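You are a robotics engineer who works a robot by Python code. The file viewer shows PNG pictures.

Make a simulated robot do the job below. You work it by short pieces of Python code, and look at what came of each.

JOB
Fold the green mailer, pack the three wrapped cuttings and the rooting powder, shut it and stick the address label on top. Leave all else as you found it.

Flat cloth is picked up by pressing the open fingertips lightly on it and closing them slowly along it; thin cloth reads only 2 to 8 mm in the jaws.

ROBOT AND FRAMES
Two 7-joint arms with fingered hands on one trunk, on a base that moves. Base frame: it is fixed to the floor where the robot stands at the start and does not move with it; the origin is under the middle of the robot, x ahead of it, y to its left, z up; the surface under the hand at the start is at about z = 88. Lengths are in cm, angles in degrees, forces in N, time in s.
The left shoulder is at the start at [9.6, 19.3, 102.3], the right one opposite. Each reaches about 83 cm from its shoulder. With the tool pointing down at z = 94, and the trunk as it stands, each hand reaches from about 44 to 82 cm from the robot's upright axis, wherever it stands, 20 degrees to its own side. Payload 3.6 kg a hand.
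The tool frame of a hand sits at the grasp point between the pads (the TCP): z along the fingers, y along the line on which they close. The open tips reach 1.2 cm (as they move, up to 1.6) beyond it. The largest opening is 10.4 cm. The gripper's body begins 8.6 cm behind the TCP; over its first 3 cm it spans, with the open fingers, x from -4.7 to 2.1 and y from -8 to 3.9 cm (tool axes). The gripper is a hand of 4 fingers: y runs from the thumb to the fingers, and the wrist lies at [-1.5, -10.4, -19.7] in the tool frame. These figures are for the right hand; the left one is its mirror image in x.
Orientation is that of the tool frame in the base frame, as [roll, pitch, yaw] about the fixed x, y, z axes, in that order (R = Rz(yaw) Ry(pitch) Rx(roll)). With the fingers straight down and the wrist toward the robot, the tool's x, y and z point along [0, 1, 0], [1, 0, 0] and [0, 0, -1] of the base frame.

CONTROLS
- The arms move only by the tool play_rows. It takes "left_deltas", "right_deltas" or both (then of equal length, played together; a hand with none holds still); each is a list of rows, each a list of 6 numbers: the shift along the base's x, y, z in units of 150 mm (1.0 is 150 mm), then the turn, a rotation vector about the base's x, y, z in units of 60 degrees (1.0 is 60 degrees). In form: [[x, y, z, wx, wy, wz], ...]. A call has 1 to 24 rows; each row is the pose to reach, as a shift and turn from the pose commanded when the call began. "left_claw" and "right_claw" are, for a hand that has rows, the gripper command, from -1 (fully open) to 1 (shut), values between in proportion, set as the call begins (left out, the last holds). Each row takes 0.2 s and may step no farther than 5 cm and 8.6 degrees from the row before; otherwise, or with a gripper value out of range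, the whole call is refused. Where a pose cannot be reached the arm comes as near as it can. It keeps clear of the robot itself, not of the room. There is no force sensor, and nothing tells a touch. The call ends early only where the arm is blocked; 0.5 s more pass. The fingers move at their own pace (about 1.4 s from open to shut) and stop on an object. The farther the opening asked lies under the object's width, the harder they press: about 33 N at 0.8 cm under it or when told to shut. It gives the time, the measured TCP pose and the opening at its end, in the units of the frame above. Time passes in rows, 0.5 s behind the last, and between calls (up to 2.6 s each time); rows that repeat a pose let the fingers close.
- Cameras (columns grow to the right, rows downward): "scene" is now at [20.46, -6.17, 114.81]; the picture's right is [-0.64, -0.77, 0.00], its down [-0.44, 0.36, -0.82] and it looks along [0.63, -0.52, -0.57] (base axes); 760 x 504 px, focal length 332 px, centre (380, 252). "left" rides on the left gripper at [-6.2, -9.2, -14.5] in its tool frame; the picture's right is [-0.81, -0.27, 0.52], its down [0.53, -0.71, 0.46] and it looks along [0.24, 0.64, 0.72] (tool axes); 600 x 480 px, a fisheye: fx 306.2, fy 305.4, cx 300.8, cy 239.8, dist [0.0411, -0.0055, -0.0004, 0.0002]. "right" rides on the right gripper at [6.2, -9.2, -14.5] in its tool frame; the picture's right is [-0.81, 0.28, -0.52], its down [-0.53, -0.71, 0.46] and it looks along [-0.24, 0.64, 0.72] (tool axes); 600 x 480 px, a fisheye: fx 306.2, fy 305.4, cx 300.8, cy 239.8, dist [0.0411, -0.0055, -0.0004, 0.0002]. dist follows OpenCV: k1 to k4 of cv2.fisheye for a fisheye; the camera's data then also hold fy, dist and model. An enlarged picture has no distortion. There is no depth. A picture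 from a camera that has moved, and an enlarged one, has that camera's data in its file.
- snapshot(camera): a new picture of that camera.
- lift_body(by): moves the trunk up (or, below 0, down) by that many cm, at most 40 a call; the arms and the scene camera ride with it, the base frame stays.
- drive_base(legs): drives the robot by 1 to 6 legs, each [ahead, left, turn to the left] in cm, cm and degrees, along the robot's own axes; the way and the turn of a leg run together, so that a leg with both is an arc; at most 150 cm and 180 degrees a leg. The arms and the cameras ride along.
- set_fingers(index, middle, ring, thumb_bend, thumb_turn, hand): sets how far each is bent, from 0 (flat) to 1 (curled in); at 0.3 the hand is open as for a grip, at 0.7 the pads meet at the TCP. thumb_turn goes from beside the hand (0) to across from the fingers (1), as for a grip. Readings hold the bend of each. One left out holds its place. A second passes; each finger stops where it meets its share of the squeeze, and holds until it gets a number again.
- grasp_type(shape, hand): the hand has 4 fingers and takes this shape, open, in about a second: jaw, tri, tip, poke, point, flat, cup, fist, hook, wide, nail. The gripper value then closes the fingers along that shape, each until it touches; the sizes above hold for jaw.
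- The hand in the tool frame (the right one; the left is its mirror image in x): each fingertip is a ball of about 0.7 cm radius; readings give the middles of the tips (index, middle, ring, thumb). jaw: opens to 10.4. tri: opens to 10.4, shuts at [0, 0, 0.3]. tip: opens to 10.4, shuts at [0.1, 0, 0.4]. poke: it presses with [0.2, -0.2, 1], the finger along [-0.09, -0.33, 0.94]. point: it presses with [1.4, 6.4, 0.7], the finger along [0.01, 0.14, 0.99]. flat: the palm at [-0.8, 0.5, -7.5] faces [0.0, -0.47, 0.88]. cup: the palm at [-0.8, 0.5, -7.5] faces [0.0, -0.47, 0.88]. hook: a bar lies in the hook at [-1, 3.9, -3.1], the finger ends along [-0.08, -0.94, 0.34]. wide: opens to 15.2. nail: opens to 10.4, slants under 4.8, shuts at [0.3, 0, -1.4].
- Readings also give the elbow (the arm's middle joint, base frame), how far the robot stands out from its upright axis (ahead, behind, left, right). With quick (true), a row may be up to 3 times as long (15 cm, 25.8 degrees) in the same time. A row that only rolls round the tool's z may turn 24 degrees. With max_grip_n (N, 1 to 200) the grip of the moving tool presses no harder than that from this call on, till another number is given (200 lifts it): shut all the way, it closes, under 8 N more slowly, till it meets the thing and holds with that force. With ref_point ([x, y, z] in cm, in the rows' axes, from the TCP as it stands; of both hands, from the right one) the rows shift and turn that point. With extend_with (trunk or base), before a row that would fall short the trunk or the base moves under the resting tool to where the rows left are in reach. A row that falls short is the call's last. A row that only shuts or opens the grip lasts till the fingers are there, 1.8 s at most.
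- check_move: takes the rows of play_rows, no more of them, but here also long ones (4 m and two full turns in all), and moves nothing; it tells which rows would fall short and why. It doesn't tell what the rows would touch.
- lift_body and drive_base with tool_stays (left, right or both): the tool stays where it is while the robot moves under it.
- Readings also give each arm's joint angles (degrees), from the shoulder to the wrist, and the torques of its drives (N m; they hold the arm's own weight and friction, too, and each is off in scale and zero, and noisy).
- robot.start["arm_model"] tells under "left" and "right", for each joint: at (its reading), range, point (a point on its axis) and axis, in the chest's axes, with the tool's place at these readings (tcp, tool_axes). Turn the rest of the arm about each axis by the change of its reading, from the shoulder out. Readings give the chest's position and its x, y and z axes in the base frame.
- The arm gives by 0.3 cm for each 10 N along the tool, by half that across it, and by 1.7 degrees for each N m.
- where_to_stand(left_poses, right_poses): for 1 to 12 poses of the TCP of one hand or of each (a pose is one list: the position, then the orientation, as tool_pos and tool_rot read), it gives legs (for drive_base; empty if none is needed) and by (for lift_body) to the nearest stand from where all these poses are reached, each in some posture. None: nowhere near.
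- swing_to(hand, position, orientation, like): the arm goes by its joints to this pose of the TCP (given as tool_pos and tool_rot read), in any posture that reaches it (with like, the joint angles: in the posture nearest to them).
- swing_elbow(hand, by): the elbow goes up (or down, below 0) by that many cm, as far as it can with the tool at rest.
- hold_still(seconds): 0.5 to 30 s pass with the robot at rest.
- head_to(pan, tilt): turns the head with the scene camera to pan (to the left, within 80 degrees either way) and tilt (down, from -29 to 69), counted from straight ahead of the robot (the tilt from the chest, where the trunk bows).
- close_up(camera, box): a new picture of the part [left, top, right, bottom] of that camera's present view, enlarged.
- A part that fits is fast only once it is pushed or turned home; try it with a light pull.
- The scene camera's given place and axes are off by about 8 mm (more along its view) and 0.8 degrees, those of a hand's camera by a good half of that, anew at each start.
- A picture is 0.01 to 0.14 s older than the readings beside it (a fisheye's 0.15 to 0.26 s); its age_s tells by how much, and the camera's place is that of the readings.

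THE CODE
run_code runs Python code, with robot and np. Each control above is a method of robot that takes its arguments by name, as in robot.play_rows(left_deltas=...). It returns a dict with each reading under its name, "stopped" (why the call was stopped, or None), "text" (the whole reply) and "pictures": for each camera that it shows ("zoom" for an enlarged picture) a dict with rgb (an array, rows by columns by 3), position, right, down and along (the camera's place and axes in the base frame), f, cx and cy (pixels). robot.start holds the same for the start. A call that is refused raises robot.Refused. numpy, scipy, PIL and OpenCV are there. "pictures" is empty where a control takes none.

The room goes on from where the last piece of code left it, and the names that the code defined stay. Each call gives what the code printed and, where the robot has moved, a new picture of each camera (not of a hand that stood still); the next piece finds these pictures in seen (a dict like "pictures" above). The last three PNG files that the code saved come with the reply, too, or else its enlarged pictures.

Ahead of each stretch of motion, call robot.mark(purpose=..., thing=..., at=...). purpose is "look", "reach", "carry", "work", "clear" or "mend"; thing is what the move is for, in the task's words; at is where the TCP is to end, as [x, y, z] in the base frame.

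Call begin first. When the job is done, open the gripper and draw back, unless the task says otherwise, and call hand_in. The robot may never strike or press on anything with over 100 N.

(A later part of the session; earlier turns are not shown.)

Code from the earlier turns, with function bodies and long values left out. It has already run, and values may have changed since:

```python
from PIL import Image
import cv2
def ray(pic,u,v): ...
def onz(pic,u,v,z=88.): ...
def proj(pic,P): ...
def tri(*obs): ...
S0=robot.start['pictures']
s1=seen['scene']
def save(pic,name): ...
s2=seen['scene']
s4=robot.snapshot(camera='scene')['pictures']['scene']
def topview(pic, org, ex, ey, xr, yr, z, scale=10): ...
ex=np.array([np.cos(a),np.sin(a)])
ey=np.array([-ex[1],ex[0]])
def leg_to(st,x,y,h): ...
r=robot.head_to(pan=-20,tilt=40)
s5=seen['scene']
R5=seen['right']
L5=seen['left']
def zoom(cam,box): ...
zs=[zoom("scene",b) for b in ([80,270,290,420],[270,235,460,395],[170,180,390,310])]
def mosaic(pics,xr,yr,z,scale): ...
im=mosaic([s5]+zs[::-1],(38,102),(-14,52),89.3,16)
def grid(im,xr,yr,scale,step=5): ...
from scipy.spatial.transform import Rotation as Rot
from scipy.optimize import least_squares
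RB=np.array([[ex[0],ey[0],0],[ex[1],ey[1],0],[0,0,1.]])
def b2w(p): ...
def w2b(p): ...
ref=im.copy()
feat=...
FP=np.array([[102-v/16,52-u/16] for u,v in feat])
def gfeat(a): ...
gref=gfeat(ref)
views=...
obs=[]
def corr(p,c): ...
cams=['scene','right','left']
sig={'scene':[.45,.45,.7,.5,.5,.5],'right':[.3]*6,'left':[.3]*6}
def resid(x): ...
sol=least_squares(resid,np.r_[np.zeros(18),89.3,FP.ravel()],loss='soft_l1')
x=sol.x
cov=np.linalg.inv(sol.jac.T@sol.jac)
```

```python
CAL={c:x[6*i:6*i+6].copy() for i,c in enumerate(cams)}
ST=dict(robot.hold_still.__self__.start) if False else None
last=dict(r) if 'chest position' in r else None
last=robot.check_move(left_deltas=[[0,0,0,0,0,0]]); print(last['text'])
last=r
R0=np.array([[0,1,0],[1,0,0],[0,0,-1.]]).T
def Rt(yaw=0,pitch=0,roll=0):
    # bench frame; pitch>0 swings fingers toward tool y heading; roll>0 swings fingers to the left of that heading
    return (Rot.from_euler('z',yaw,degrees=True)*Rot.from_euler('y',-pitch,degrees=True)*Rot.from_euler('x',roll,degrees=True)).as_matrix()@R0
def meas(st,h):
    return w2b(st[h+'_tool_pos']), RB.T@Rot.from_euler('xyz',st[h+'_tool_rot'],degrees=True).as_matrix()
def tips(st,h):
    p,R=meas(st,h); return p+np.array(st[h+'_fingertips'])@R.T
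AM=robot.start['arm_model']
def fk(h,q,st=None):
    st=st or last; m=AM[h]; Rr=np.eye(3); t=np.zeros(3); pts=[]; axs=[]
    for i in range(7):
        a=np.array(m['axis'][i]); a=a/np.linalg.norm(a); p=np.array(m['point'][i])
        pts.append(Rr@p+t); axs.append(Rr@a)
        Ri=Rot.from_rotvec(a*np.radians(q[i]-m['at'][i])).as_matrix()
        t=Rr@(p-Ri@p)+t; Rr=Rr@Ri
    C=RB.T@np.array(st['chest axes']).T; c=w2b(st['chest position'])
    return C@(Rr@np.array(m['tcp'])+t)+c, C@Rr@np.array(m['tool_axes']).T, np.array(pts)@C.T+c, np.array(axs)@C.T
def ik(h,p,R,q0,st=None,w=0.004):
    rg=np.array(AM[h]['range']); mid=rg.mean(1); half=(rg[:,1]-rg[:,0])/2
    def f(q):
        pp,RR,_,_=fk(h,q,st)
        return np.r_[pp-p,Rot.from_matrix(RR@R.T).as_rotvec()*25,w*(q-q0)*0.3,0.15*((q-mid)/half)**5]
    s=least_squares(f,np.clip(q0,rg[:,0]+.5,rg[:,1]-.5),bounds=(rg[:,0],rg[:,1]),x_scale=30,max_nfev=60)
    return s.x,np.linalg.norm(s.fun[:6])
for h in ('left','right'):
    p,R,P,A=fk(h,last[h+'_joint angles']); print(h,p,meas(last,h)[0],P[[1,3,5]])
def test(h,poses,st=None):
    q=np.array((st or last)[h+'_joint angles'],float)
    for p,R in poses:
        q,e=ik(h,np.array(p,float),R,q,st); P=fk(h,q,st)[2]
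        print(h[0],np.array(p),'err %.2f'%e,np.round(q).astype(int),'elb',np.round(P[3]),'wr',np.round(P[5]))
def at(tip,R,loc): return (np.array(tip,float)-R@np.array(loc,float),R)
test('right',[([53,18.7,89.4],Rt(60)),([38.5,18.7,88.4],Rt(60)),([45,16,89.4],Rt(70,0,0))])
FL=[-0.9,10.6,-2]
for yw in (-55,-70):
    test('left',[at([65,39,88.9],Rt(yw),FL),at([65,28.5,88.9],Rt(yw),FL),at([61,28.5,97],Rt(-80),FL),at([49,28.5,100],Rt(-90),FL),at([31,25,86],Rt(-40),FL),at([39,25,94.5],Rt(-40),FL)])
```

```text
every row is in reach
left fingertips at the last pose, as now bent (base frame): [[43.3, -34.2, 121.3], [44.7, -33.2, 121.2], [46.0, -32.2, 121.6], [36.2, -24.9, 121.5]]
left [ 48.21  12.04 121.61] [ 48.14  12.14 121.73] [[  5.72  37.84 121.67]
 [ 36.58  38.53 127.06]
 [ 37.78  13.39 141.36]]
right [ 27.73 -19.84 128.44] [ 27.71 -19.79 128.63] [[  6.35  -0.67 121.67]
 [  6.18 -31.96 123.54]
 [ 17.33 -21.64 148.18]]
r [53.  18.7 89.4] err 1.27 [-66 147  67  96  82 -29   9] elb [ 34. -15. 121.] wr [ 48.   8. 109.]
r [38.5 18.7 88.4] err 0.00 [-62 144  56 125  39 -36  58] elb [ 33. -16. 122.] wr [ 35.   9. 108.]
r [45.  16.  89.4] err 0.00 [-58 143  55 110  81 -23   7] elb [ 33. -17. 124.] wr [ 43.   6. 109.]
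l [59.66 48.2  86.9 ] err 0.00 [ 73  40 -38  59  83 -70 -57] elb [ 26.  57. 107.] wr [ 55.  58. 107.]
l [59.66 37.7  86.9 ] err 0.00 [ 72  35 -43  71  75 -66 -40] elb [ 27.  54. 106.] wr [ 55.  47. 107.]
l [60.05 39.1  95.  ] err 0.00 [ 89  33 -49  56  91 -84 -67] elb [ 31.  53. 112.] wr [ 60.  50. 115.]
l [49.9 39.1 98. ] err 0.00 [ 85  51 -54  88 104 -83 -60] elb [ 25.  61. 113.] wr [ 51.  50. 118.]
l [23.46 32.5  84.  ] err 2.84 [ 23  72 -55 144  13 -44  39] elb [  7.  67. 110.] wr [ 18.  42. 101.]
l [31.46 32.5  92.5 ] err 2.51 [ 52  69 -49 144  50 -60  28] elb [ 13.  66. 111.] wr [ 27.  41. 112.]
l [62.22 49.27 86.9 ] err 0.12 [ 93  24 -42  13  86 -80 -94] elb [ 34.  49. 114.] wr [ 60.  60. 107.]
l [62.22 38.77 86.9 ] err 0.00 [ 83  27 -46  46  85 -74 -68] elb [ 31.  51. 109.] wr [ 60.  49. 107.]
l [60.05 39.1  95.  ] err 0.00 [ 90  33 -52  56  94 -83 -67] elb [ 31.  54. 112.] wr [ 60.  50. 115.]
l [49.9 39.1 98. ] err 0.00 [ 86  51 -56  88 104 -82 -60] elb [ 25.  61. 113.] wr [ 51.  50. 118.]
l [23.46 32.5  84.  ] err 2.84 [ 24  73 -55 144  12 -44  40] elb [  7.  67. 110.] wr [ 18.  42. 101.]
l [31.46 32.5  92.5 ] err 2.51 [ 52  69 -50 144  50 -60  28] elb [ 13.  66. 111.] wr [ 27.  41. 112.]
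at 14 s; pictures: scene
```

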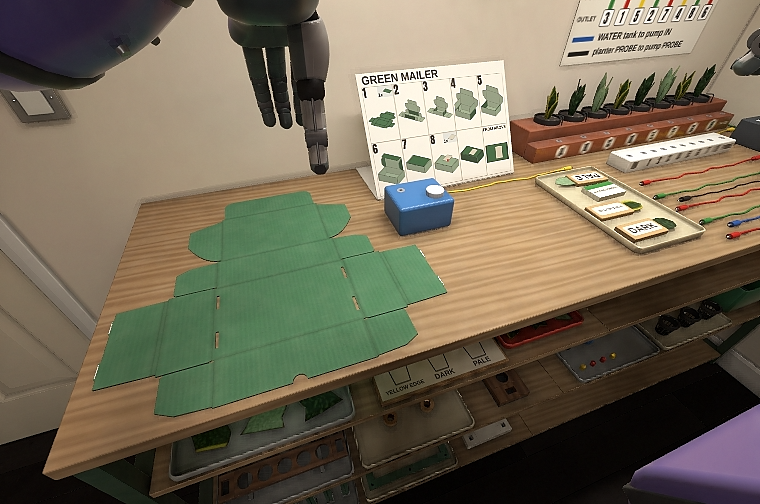

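```python
cmd={h:meas(last,h) for h in ('left','right')}
def upd(r,sync=()):
    global last
    if 'chest position' in r: last=r
    for h in sync: cmd[h]=meas(last,h)
    if r.get('stopped'): print('STOPPED:',r['stopped'])
    return r
def show(hs=('left','right')):
    for h in hs:
        p,R=meas(last,h); e=Rot.from_matrix(R@cmd[h][1].T).as_rotvec(degrees=True)
        print(h,'tcp',p,'dev',p-cmd[h][0],'rot dev',e,'w',last[h+'_grip_width'],'bend',last[h+'_bend'])
        print('   tips',np.round(tips(last,h),1).tolist()); print('   q',last[h+'_joint angles'],'tau',last[h+'_joint torques'],'elbow',w2b(last[h+'_elbow']))
def mark(purpose,thing,p): robot.mark(purpose=purpose,thing=thing,at=[float(round(v,1)) for v in b2w(p)])
def swing(h,p,R,like=None):
    kw=dict(hand=h,position=b2w(p).tolist(),orientation=Rot.from_matrix(RB@R).as_euler('xyz',degrees=True).tolist())
    if like is not None: kw['like']=[float(v) for v in like]
    r=upd(robot.swing_to(**kw)); cmd[h]=(np.array(p,float),R) if not r.get('stopped') else meas(last,h); return r
def snap(cam='scene'): return corr(robot.snapshot(camera=cam)['pictures'][cam],CAL[cam])
def zoomc(cam,box):
    full=robot.snapshot(camera=cam)['pictures'][cam]; z=zoom(cam,box); fc=corr(full,CAL[cam])
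    M=np.stack([full['right'],full['down'],full['along']],1); M2=np.stack([fc['right'],fc['down'],fc['along']],1)
    D=M2@np.linalg.inv(M); q=dict(z); q['position']=fc['position']
    for k in ('right','down','along'): q[k]=D@np.array(z[k])
    return q
nat=np.array([72,35,-43,71,75,-66,-40.])
pL,RL=at([65,41,93],Rt(-60),FL)
qL,e=ik('left',pL,RL,nat); print(qL,e)
qR,e=ik('right',np.array([53.6,18.7,95]),Rt(60),nat); print(qR,e,fk('right',qR)[2][3])
mark('reach','green mailer: lid and back wall',pL)
r=upd(robot.grasp_type(shape='flat',hand='left')); print(r['left_fingertips'],r['left_bend'])
swing('left',pL,RL,qL); show(['left'])
mark('reach','green mailer: base panel',[53.6,18.7,95])
swing('right',[53.6,18.7,97],Rt(60),qR); show(['right'])
upd(robot.head_to(pan=0,tilt=40))
```

```text
[ 81.54  40.16 -40.2   50.9   87.27 -77.37 -64.8 ] 0.0004925698216159841
[ 77.88  25.64 -51.75  94.89  62.1  -73.6   -6.55] 0.0003290961663800335 [ 31.24 -11.7  106.15]
[[-1.03, 9.42, -2.2], [1.13, 10.26, -1.47], [3.25, 9.36, -2.08], [-4.89, 5.12, -4.46]] [0.01, 0.03, 0.03, 0.32, 0.1]
left tcp [60.37 50.55 91.02] dev [-0.11 -0.08  0.02] rot dev [-0.17 -0.1  -0.1 ] w 9.59 bend [0.0, 0.0, 0.0, 0.32, 0.0]
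   tips [[64.1, 41.6, 93.6], [66.5, 41.9, 93.0], [68.1, 43.6, 93.5], [59.7, 43.5, 95.7]]
   q [81.1, 39.4, -38.2, 50.6, 85.8, -78.1, -65.2] tau [18.12, 3.9, 4.56, 4.36, 0.56, 0.11, -0.09] elbow [ 27.89  56.52 110.01]
right tcp [53.63 18.75 97.06] dev [0.03 0.05 0.06] rot dev [-0.14 -0.04  0.2 ] w 10.36 bend [0.3, 0.3, 0.3, 0.3, 0.97]
   tips [[56.1, 24.1, 96.8], [57.5, 23.4, 96.6], [58.9, 22.5, 97.1], [50.7, 13.6, 96.9]]
   q [79.6, 25.1, -50.3, 95.3, 62.9, -76.4, -6.0] tau [15.88, -0.02, 7.06, 3.19, 0.21, 0.6, -0.02] elbow [ 31.8  -11.34 107.04]
at 25 s; pictures: scene, right, left
```

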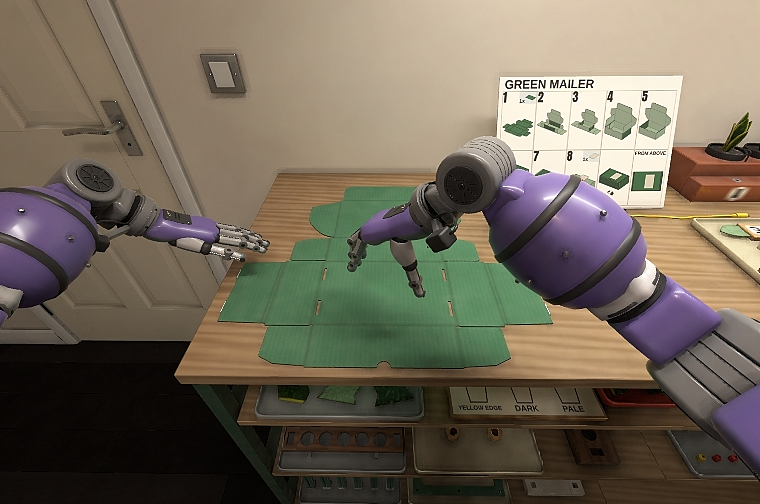

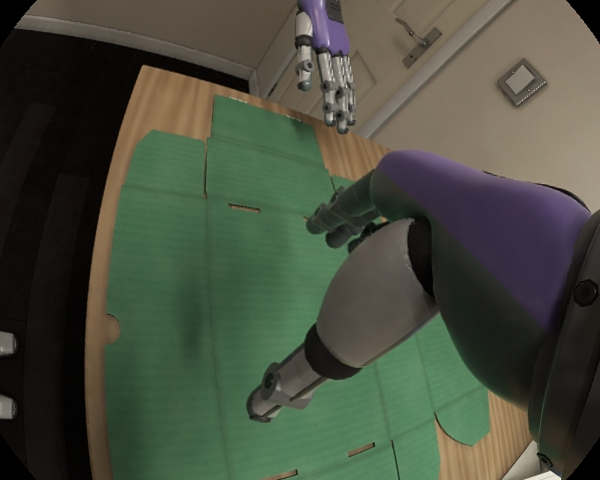

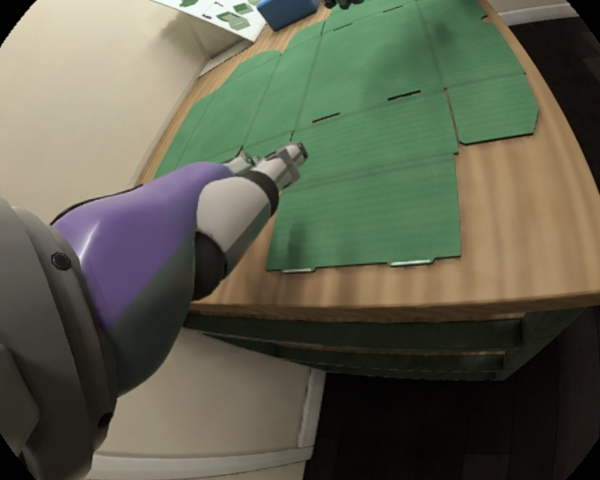

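```python
s6,R6,L6=seen['scene'],seen['right'],seen['left']
for cam,p in [('scene',s6),('right',R6),('left',L6)]:
    views.append((cam,p)); vi=len(views)-1
    pc=corr(p,CAL[cam])
    g=gfeat(topview(pc,(0,0),ex,ey,(38,102),(-14,52),88.32,16)); n=0
    for k,(u,v) in enumerate(feat):
        w=34;s=26
        if u-w-s<0 or v-w-s<0 or u+w+s>g.shape[1] or v+w+s>g.shape[0]: continue
        c=cv2.matchTemplate(g[v-w-s:v+w+s+1,u-w-s:u+w+s+1],gref[v-w:v+w+1,u-w:u+w+1],cv2.TM_CCOEFF_NORMED)
        _,mx,_,loc=cv2.minMaxLoc(c)
        if mx>0.8 and 0<loc[0]<2*s and 0<loc[1]<2*s:
            uu=u+loc[0]-s; vv=v+loc[1]-s
            obs.append((vi,k,proj(pc,b2w([102-vv/16,52-uu/16,88.32]))[0])); n+=1
    print(cam,n)
sol=least_squares(resid,x,loss='soft_l1'); x2=sol.x
print(x2[:18].reshape(3,6),x2[18]); print(np.sqrt(np.mean(sol.fun[:2*len(obs)]**2))*.7)
print(x2[19:].reshape(-1,2)[:5])
def overlay(pic,P,name=None,scale=2,col=(255,0,0),box=None,rad=0.7):
    im=cv2.resize(pic['rgb'],None,fx=scale,fy=scale,interpolation=cv2.INTER_CUBIC)
    for p in P:
        uv=(proj(pic,b2w(p))[0]+.5)*scale-.5; d=np.linalg.norm(b2w(p)-pic['position'])
        cv2.circle(im,(int(round(uv[0])),int(round(uv[1]))),max(1,int(round(rad/d*pic['f']*scale))),col,1,cv2.LINE_AA)
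    if box: im=im[box[1]*scale:box[3]*scale,box[0]*scale:box[2]*scale]
    if name: Image.fromarray(im).save(name)
    return im
C2={c:x2[6*i:6*i+6].copy() for i,c in enumerate(cams)}
T=np.vstack([tips(last,'left'),tips(last,'right')])
a=overlay(corr(s6,C2['scene']),T,scale=4,box=(190,200,450,320))
b=overlay(corr(R6,C2['right']),T,scale=2,box=(220,40,420,440))
c=overlay(corr(L6,C2['left']),T,scale=2,box=(200,0,400,400))
Image.fromarray(a).save('a.png'); Image.fromarray(np.hstack([b,c])).save('b.png')
```

```text
scene 17
right 10
left 11
[[ 0.03  0.19 -0.14 -0.73 -0.07  0.29]
 [ 0.1   0.02  1.23  0.11 -0.11 -0.28]
 [-0.46 -0.24  0.15  0.01  0.61 -0.3 ]] 88.32226464335615
0.5211129970441377
[[63.17 30.5 ]
 [54.84 30.45]
 [63.22  7.08]
 [54.77  7.18]
 [44.23 18.79]]
at 25 s; pictures: a.png, b.png
```

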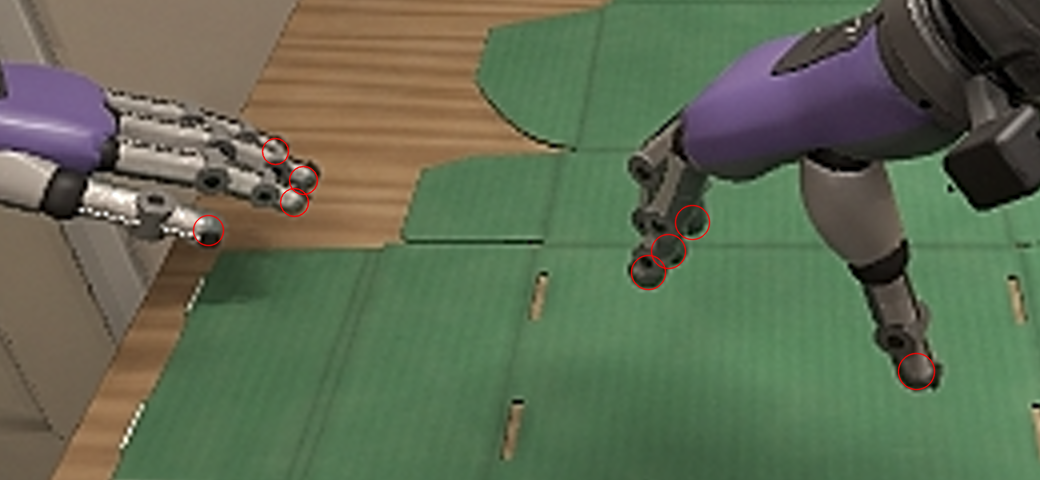

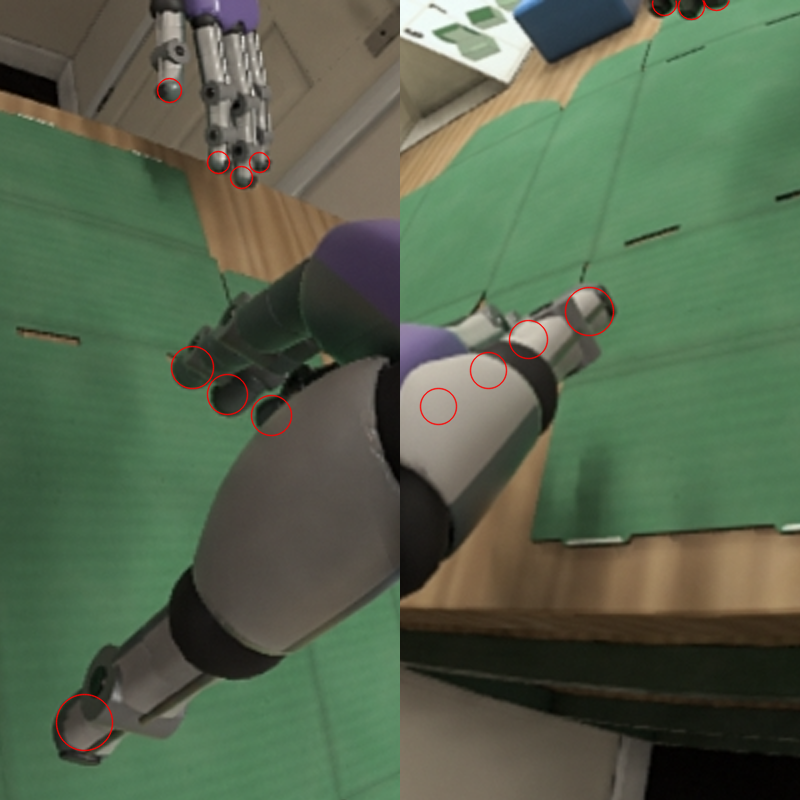

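```python
CAL=C2
from scipy.spatial.transform import Slerp
def seg(a,b,n):
    s=Slerp([0,1],Rot.from_matrix([a[1],b[1]]))
    return [(a[0]+(np.array(b[0],float)-a[0])*t,s(t).as_matrix()) for t in np.arange(1,n+1)/n]
def dist(a,b): return np.linalg.norm(np.array(b[0])-a[0]), np.degrees(Rot.from_matrix(b[1]@a[1].T).magnitude())
def path(h,wps,v=3.5,w=7.5,start=None):
    out=[]; a=start or cmd[h]
    for wp in wps:
        b=(np.array(wp[0],float),wp[1]); vv=wp[2] if len(wp)>2 else v
        d,an=dist(a,b); n=max(1,int(np.ceil(max(d/vv,an/w)-1e-6))); out+=seg(a,b,n); a=b
    return out
def rows_of(h,P):
    p0,Ra=cmd[h]
    return [np.r_[b2w(p-p0)/15,b2w(Rot.from_matrix(R@Ra.T).as_rotvec(degrees=True))/60].tolist() for p,R in P]
def pad(P,n): return P+[P[-1]]*(n-len(P))
def check(left=None,right=None):
    kw={}; n=max(len(P) for P in (left,right) if P)
    idx=np.unique(np.round(np.linspace(0,n-1,min(n,24))).astype(int))
    for h,P in (('left',left),('right',right)):
        if P: P=pad(P,n); kw[h+'_deltas']=rows_of(h,[P[i] for i in idx])
    t=robot.check_move(**kw)['text']; ok=t.startswith('every row')
    if not ok: print(t)
    return ok
def play(left=None,right=None,lc=None,rc=None,chk=True,**kw0):
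    if chk and not check(left,right): raise Exception('out of reach')
    n=max(len(P) for P in (left,right) if P); k=int(np.ceil(n/24)); m=int(np.ceil(n/k))
    for i in range(0,n,m):
        kw=dict(kw0); ends={}
        for h,P,c in (('left',left,lc),('right',right,rc)):
            if P:
                Q=pad(P,n)[i:i+m]; kw[h+'_deltas']=rows_of(h,Q); ends[h]=Q[-1]
                if c is not None: kw[h+'_claw']=float(c)
        r=upd(robot.play_rows(**kw))
        if r.get('stopped'):
            print(r['text']); 
            for h in ends: cmd[h]=meas(last,h)
            raise Exception('stopped')
        cmd.update(ends)
    return r
def jac(h,st=None):
    st=st or last; p,R,P,A=fk(h,st[h+'_joint angles'],st)
    return np.stack([np.cross(A[i],p-P[i])/100 for i in range(7)],1)
def dforce(h,a,b):  # force on the tool, from torque change between readings a and b
    dt=np.array(b[h+'_joint torques'])-np.array(a[h+'_joint torques'])
    return -np.linalg.lstsq(jac(h,b).T,dt,rcond=None)[0]
mark('reach','green mailer: base panel',[52.8,18.7,89.6])
play(right=path('right',[([52.8,18.7,92],Rt(85),1.5),([52.8,18.7,90.3],Rt(85),0.9)]),rc=0.05)
show(['right']); print(last['right_fingertips']); free=last
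```

```text
right tcp [52.87 18.72 90.18] dev [ 0.07  0.02 -0.12] rot dev [ 0. -0. -0.] w 4.85 bend [0.51, 0.51, 0.51, 0.51, 1.0]
   tips [[52.5, 22.0, 89.8], [54.3, 21.7, 89.8], [55.8, 21.7, 90.2], [52.5, 15.6, 89.9]]
   q [76.7, 22.3, -52.1, 81.2, 76.5, -74.8, -41.7] tau [16.17, 0.31, 6.65, 4.23, 0.41, 0.43, 0.05] elbow [ 31.24  -9.88 105.5 ]
[[0.63, 3.19, 0.42], [-1.12, 3.09, 0.36], [-2.66, 3.2, -0.02], [0.06, -3.14, 0.25]]
at 26 s; pictures: scene, right
```

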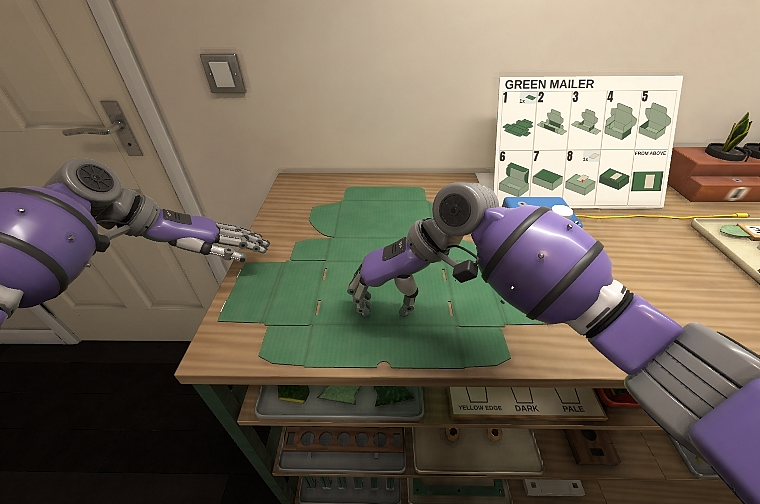

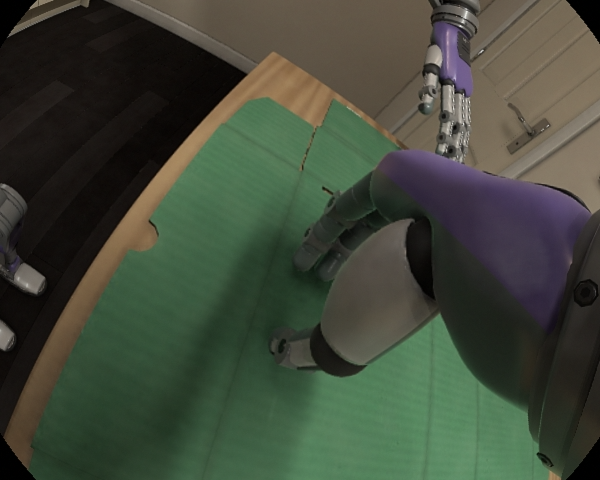

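```python
play(right=path('right',[([52.8,18.7,89.25],Rt(85),0.5)]))
show(['right']); print(last['right_fingertips'],dforce('right',free,last))
```

```text
right tcp [52.81 18.82 89.49] dev [0.01 0.12 0.24] rot dev [ 0.1  -0.01  0.1 ] w 4.88 bend [0.51, 0.51, 0.51, 0.51, 1.0]
   tips [[52.5, 22.0, 89.1], [54.2, 21.8, 89.1], [55.7, 21.8, 89.5], [52.5, 15.7, 89.2]]
   q [76.1, 22.1, -52.2, 80.6, 76.3, -74.0, -42.5] tau [14.43, -0.15, 5.59, 2.95, 0.14, 0.32, -0.08] elbow [ 31.04  -9.9  104.69]
[[0.62, 3.16, 0.41], [-1.12, 3.09, 0.36], [-2.66, 3.2, -0.02], [0.06, -3.14, 0.25]] [-1.82 -1.98  5.07]
at 27 s; pictures: scene, right
```

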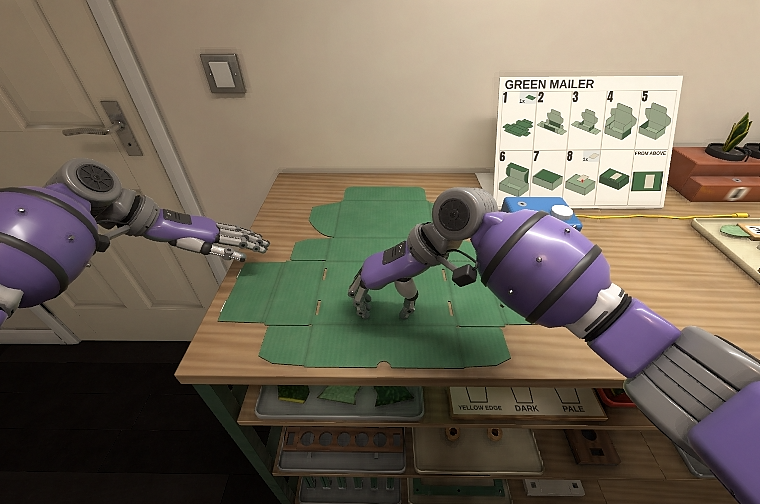

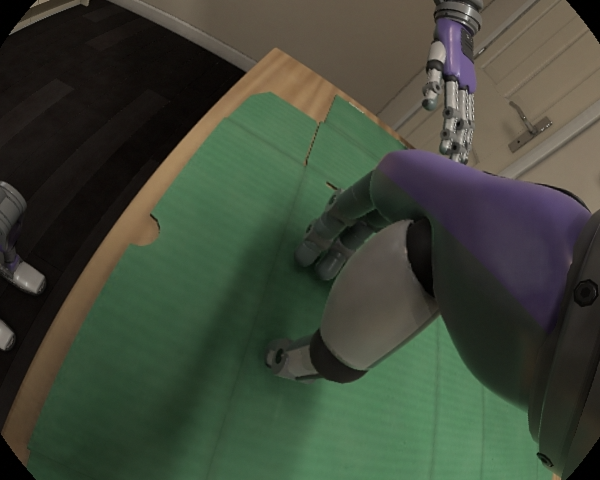

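```python
sc=corr(seen['scene'],CAL['scene'])
for u,v in [(176,375),(400,379),(640,381),(278,174)]: print(w2b(onz(sc,u,v,88.0)))
mark('work','green mailer: slide the blank over the bench edge',[42.5,18.7,89.3])
play(right=path('right',[([42.5,18.7,89.2],Rt(85),1.2)]))
show(['right']); sc=snap()
def tv(pic,xr,yr,z,scale=14,name='top.png'):
    im=grid(topview(pic,(0,0),ex,ey,xr,yr,z,scale),xr,yr,scale); Image.fromarray(im).save(name); return im
tv(sc,(28,92),(-14,52),88.25)
```

```text
[41.97 49.66 88.  ]
[41.67 16.39 88.  ]
[ 41.7  -18.51  88.  ]
[104.89  49.91  88.  ]
right tcp [42.54 18.82 89.33] dev [0.04 0.12 0.13] rot dev [ 0.37 -0.33 -0.1 ] w 4.98 bend [0.51, 0.52, 0.51, 0.53, 1.0]
   tips [[42.1, 22.1, 88.9], [44.0, 21.8, 89.1], [45.5, 21.8, 89.4], [42.2, 15.4, 88.9]]
   q [66.0, 31.6, -53.0, 108.5, 69.6, -73.1, -26.1] tau [10.28, 1.7, 4.73, 3.22, 0.5, -0.08, -0.02] elbow [ 26.42 -14.59 102.39]
at 29 s; pictures: scene, right, top.png
```

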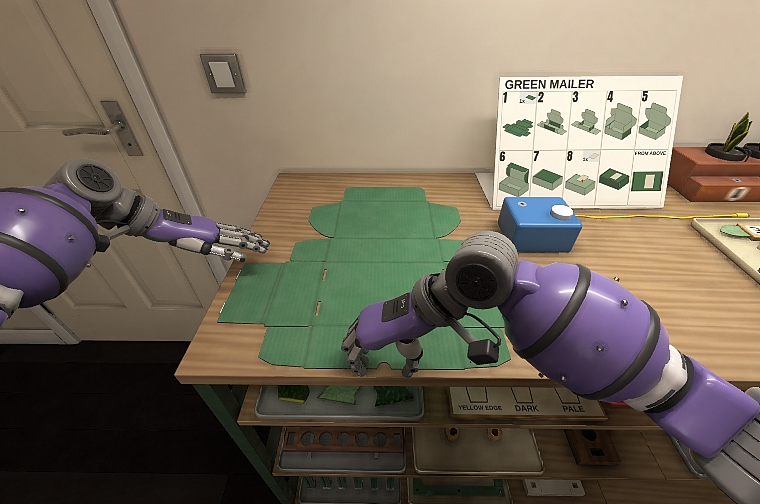

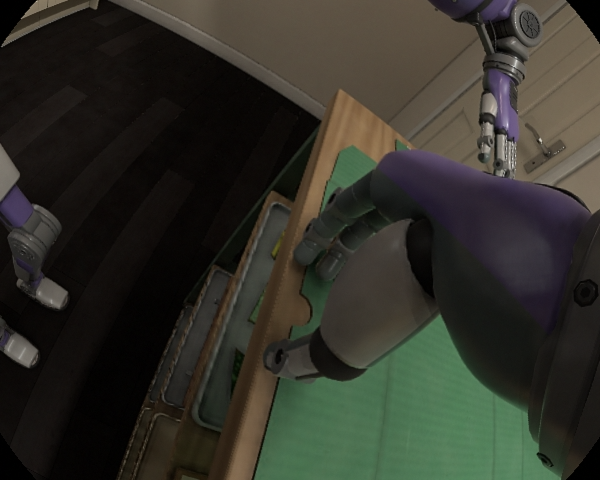

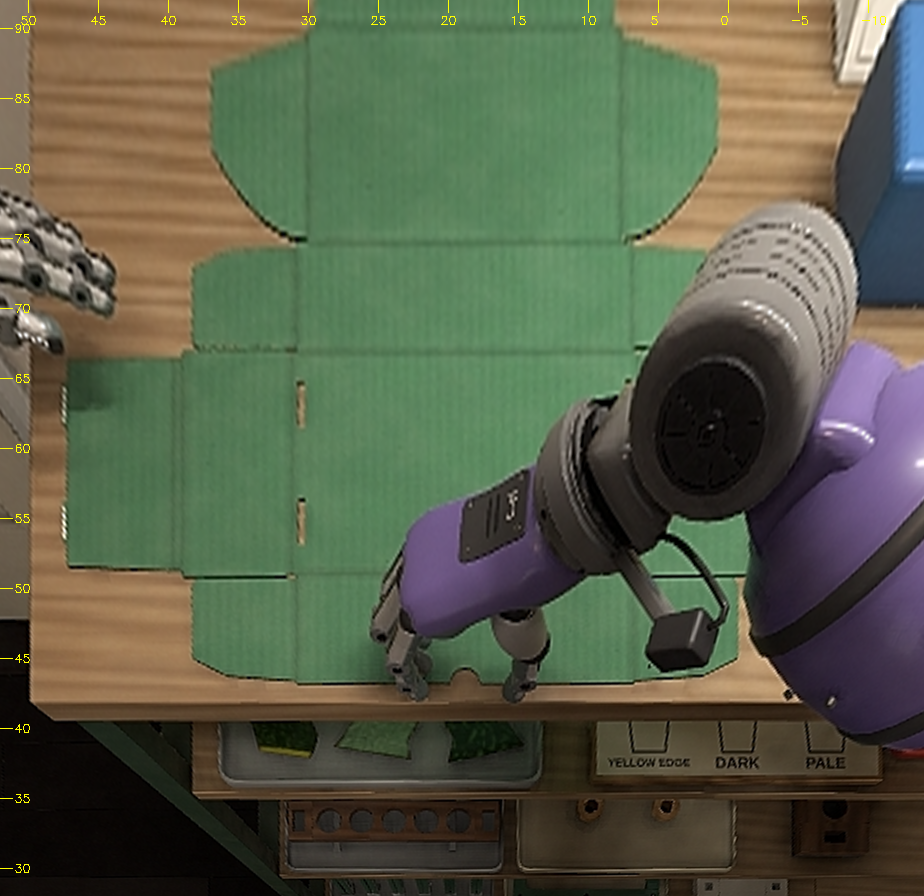

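```python
z1=zoomc('right',[240,310,340,400])
z2=zoomc('scene',[325,320,445,390])
z3=zoomc('right',[270,205,370,295])
print(last['right_fingertips'])
```

```text
[[0.73, 3.22, 0.42], [-1.16, 3.1, 0.29], [-2.66, 3.2, -0.02], [0.08, -3.41, 0.44]]
at 29 s; pictures: 049_zoom.png, 051_zoom.png, 053_zoom.png
```

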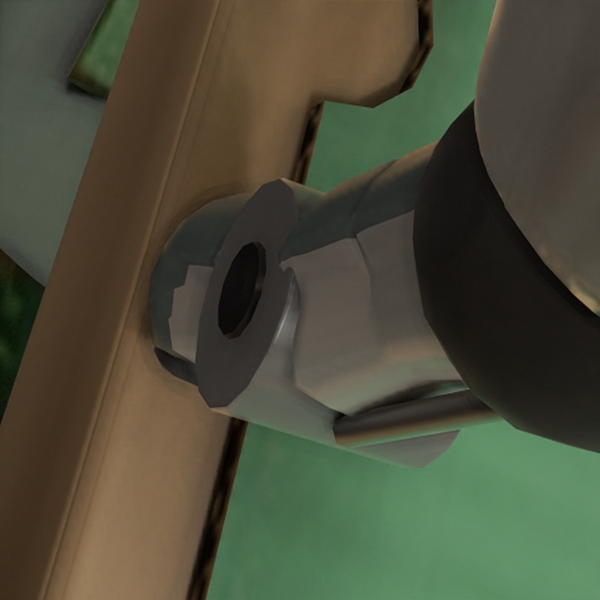

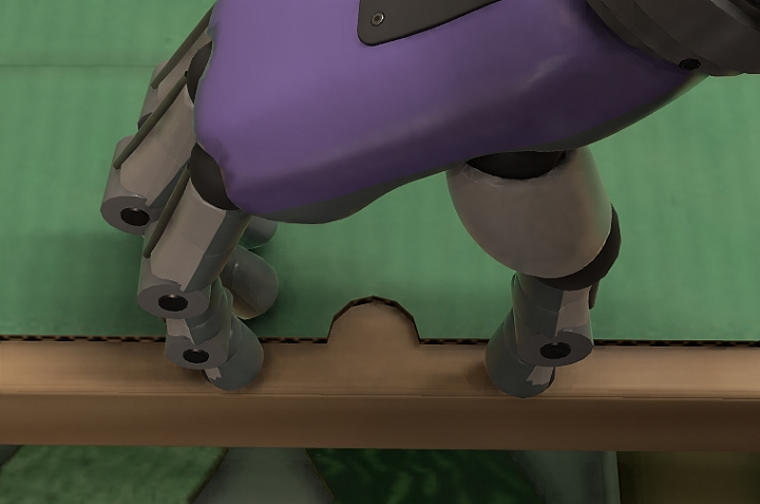

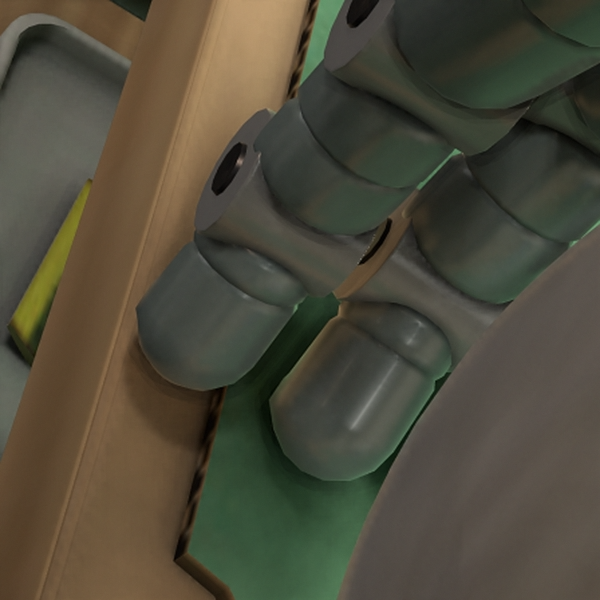

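```python
mark('mend','green mailer: press the base with the finger pads',[52.8,18.7,88])
play(right=path('right',[([44.5,18.7,91],Rt(87),2.7),([52.6,18.7,91],Rt(90),3)]),rc=-1)
upd(robot.grasp_type(shape='wide',hand='right'))
show(['right']); print(last['right_fingertips']); free=last
```

```text
right tcp [52.64 18.67 90.95] dev [ 0.04 -0.03 -0.05] rot dev [ 0.1 -0.  -0.1] w 15.06 bend [0.15, 0.17, 0.16, 0.0, 1.0]
   tips [[52.1, 26.9, 92.3], [53.8, 26.8, 92.3], [55.5, 26.6, 92.3], [52.5, 10.4, 92.4]]
   q [77.9, 21.4, -51.4, 79.5, 79.0, -77.8, -46.8] tau [16.58, 0.25, 6.51, 3.98, 0.53, 0.45, 0.01] elbow [ 31.82  -9.43 105.53]
[[0.57, 8.18, -1.34], [-1.17, 8.09, -1.29], [-2.8, 7.9, -1.36], [0.09, -8.26, -1.51]]
at 32 s; pictures: scene, right
```

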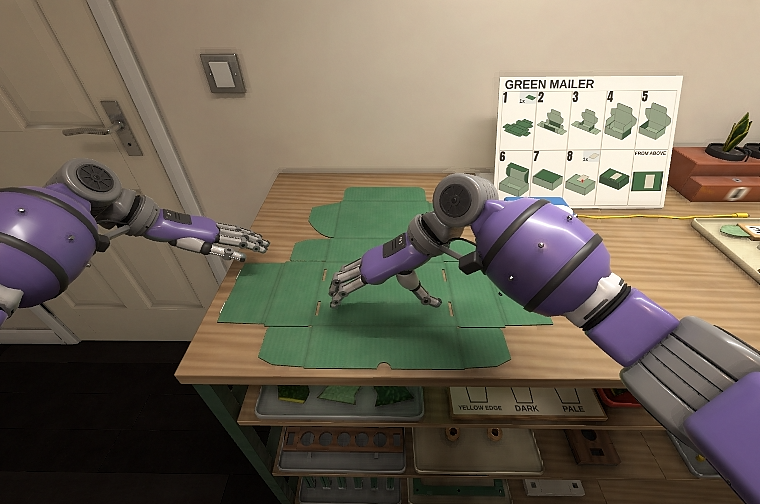

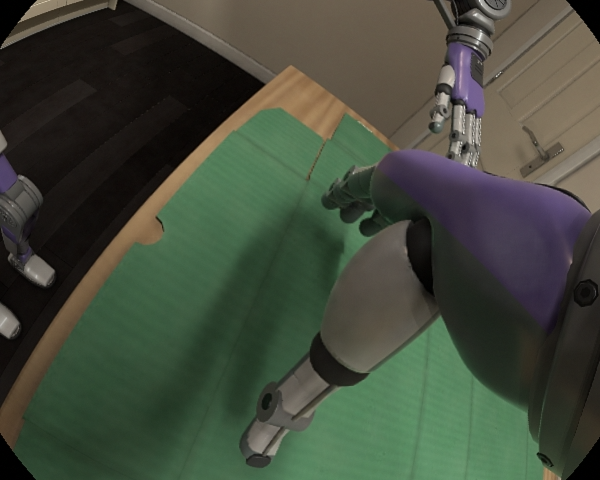

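```python
mark('work','green mailer: slide the blank over the bench edge',[42.5,18.7,87.3])
RW=Rt(90,0.5)
play(right=path('right',[([52.6,18.7,88.2],RW,1.5),([52.6,18.7,87.25],RW,0.5),([49.6,18.7,87.25],RW,0.8)]))
show(['right']); print(last['right_fingertips'],dforce('right',free,last))
sc=snap(); tv(sc,(28,92),(-14,52),88.25)
```

```text
right tcp [49.85 18.73 87.54] dev [0.25 0.03 0.29] rot dev [ 0.2 -0.3 -0.1] w 15.17 bend [0.14, 0.15, 0.13, 0.0, 1.0]
   tips [[49.2, 26.9, 89.1], [51.1, 27.1, 89.0], [52.7, 27.1, 89.4], [49.9, 10.4, 88.9]]
   q [72.5, 24.4, -53.3, 85.6, 77.4, -73.2, -45.6] tau [12.17, 0.86, 4.38, 3.68, 0.5, -0.23, 0.12] elbow [ 29.51 -11.04 103.53]
[[0.61, 8.23, -1.42], [-1.23, 8.37, -1.36], [-2.81, 8.44, -1.79], [-0.04, -8.36, -1.44]] [4.06 0.6  5.52]
at 34 s; pictures: scene, right, top.png
```

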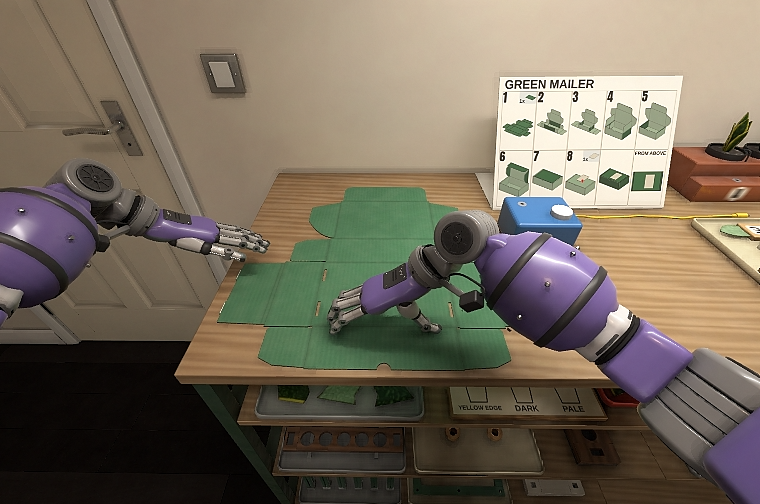

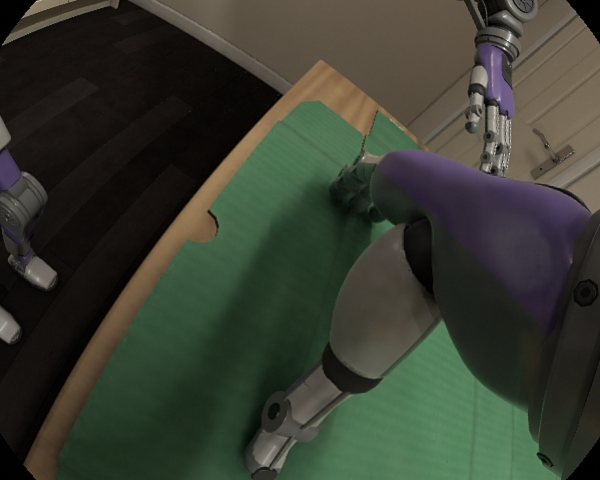

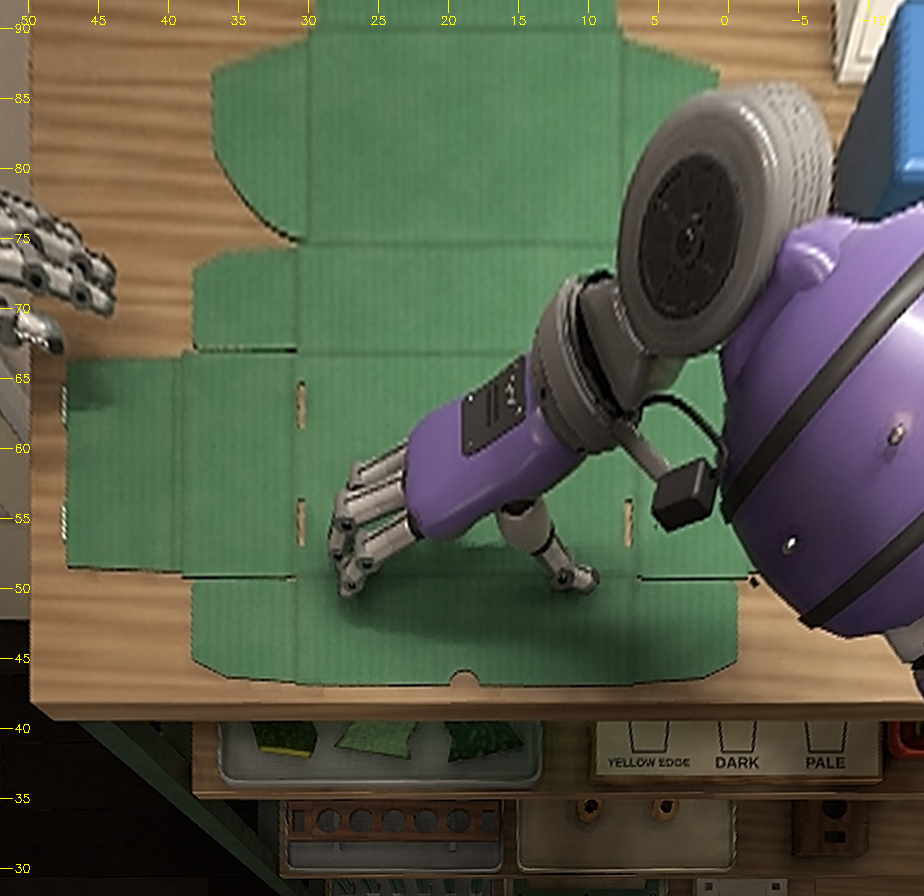

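```python
LM=np.array(last['left_fingertips'][1]); print(last['left_fingertips'])
RI=np.array([0.57,8.18,-1.34])
Rr=Rt(8,-8); Rl=Rt(-50,0)
wr=[([50.5,17.5,90.5],Rt(88),2),at([67.9,-4.2,91.5],Rr,RI)+(3.0,),at([67.8,-4.2,88.66],Rr,RI)+(1.0,)]
wl=[at([67.9,42.5,91.5],Rl,LM),at([67.9,42.5,88.66],Rl,LM)+(1.0,)]
Pr=path('right',wr); Pl=path('left',wl,v=0.5); print(len(Pr),len(Pl))
Pl=[cmd['left']]*(len(Pr)-len(Pl))+Pl
mark('mend','green mailer: hook the rear edges of the side flaps',Pr[-1][0])
play(left=Pl,right=Pr); show()
```

```text
[[-1.21, 9.68, -2.54], [1.02, 10.55, -1.9], [3.29, 9.88, -2.41], [-4.09, 5.76, -4.69]]
16 7
left tcp [60.44 50.02 86.81] dev [0.1  0.09 0.05] rot dev [-0.06  0.08  0.  ] w 9.59 bend [0.0, 0.0, 0.0, 0.32, 0.0]
   tips [[65.7, 41.8, 89.4], [68.0, 42.6, 88.8], [69.3, 44.6, 89.2], [61.0, 43.0, 91.5]]
   q [74.3, 40.4, -39.1, 56.0, 83.3, -67.5, -54.7] tau [16.6, 5.51, 5.16, 3.82, 0.51, 0.31, -0.12] elbow [ 26.21  57.02 108.08]
right tcp [59.64 -5.98 88.56] dev [-0.04 -0.06  0.09] rot dev [ 0.11 -0.09 -0.  ] w 15.16 bend [0.14, 0.16, 0.13, 0.0, 1.0]
   tips [[67.8, -4.2, 88.8], [68.2, -5.9, 88.7], [68.5, -7.6, 89.2], [51.7, -7.0, 91.2]]
   q [69.7, 41.8, -42.8, 84.6, 47.3, -72.2, 20.3] tau [13.58, 4.49, 6.25, 3.3, -0.12, 0.36, 0.04] elbow [ 25.76 -19.82 106.21]
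at 37 s; pictures: scene, right, left
```

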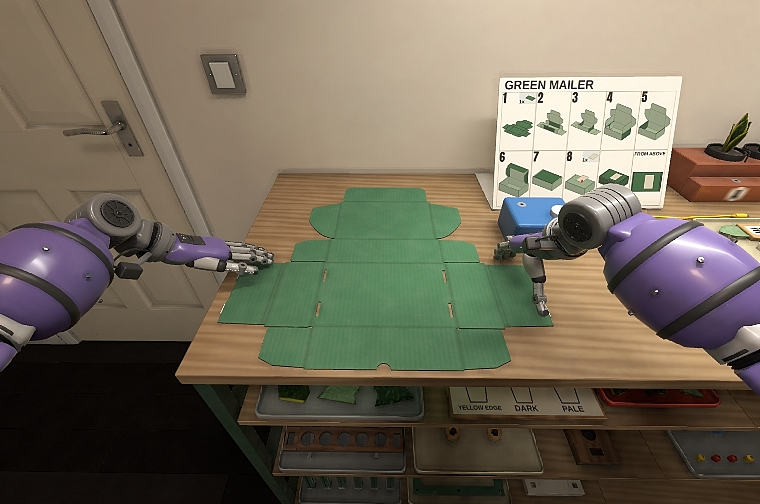

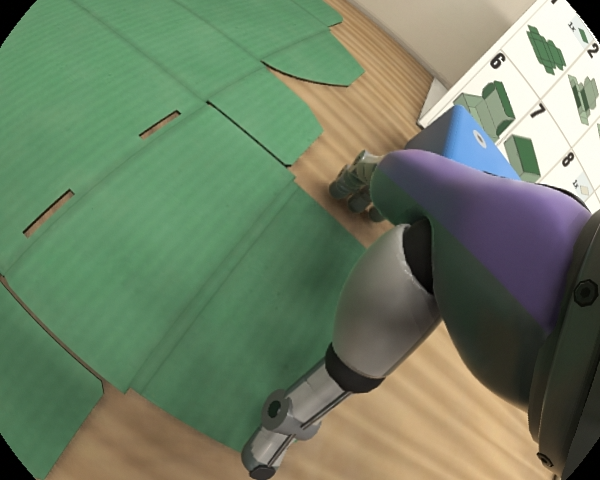

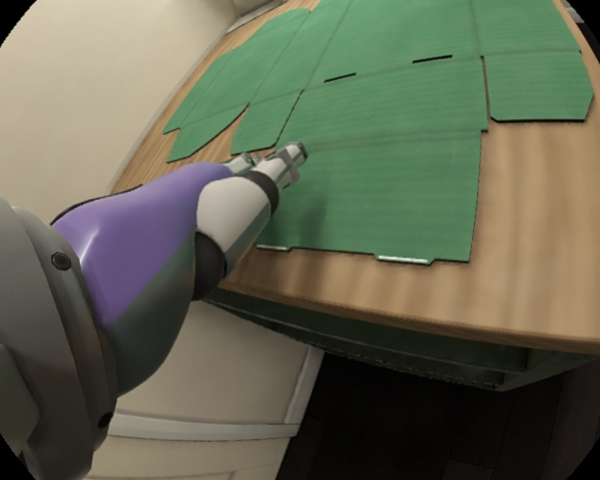

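```python
def sh(h,d,R=None): return (cmd[h][0]+np.array(d,float), cmd[h][1] if R is None else R)
mark('work','green mailer: slide the blank over the bench edge',cmd['right'][0]+[-14.5,0,0])
play(left=path('left',[sh('left',[-6.1,0,0])],v=0.9),right=path('right',[sh('right',[-6,0,0])],v=0.88))
show(); sc=snap(); tv(sc,(28,92),(-14,52),88.25)
```

```text
left tcp [54.3  49.85 86.91] dev [ 0.07 -0.07  0.15] rot dev [-0.15 -0.13  0.2 ] w 9.59 bend [0.0, 0.0, 0.0, 0.32, 0.0]
   tips [[59.6, 41.7, 89.5], [62.0, 42.4, 89.0], [63.2, 44.4, 89.4], [54.9, 42.8, 91.6]]
   q [61.6, 51.5, -35.8, 78.0, 84.9, -64.1, -45.2] tau [13.49, 6.93, 5.88, 3.18, 0.37, -0.05, -0.14] elbow [ 19.97  61.54 107.06]
right tcp [53.55 -5.9  88.48] dev [-0.13  0.02  0.01] rot dev [ 0.04 -0.3  -0.2 ] w 15.19 bend [0.14, 0.16, 0.13, 0.0, 1.0]
   tips [[61.7, -4.1, 88.8], [62.0, -5.8, 88.7], [62.5, -7.5, 89.1], [45.6, -6.9, 91.1]]
   q [61.9, 50.7, -42.0, 101.3, 47.3, -72.9, 29.1] tau [11.35, 5.23, 6.08, 2.66, 0.17, -0.13, -0.04] elbow [ 21.4  -23.14 106.18]
at 39 s; pictures: scene, right, left, top.png
```

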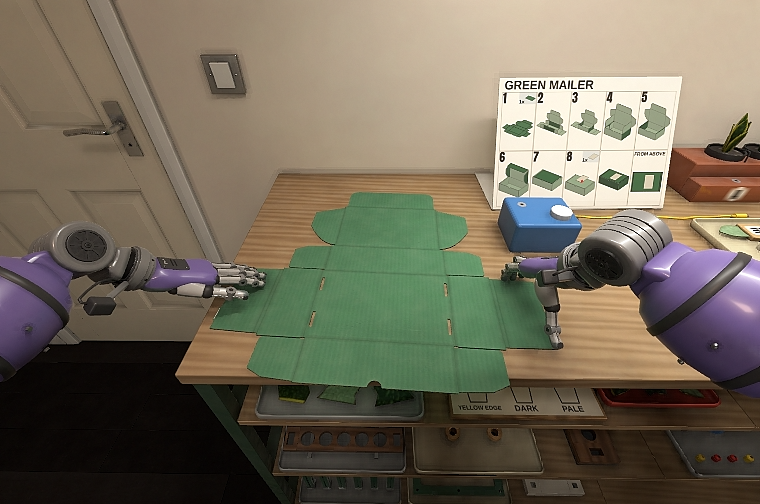

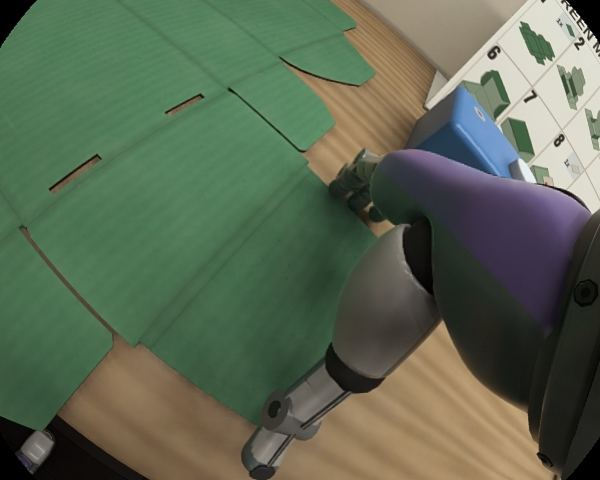

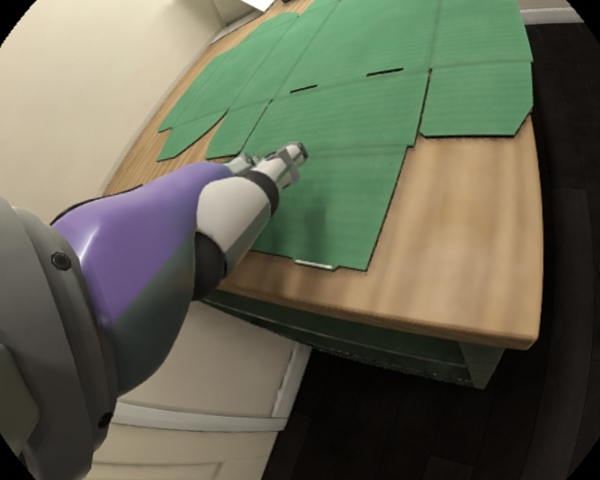

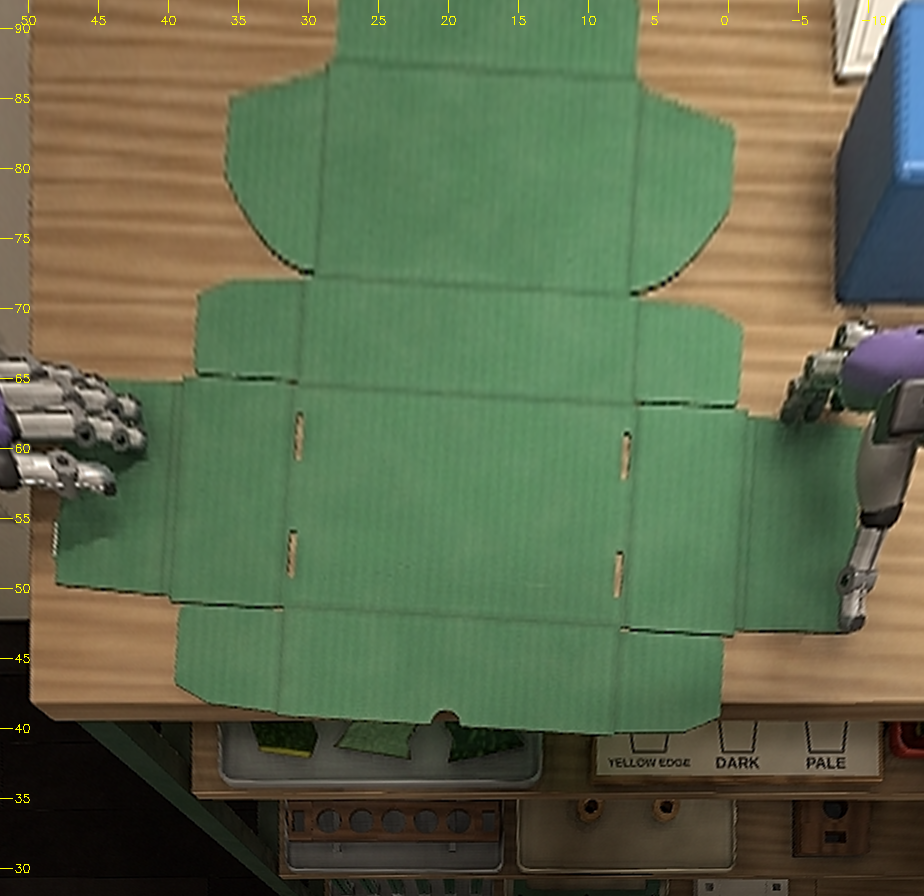

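```python
z1=zoomc('right',[295,140,395,240])
z2=zoomc('scene',[480,240,570,300])
z3=zoomc('scene',[205,250,295,310])
print(last['right_fingertips'],last['left_fingertips'])
```

```text
[[0.66, 8.22, -1.45], [-1.06, 8.31, -1.32], [-2.81, 8.44, -1.79], [0.07, -8.33, -1.47]] [[-1.21, 9.68, -2.54], [1.06, 10.71, -2.07], [3.29, 9.88, -2.41], [-4.09, 5.76, -4.69]]
at 39 s; pictures: 070_zoom.png, 072_zoom.png, 074_zoom.png
```

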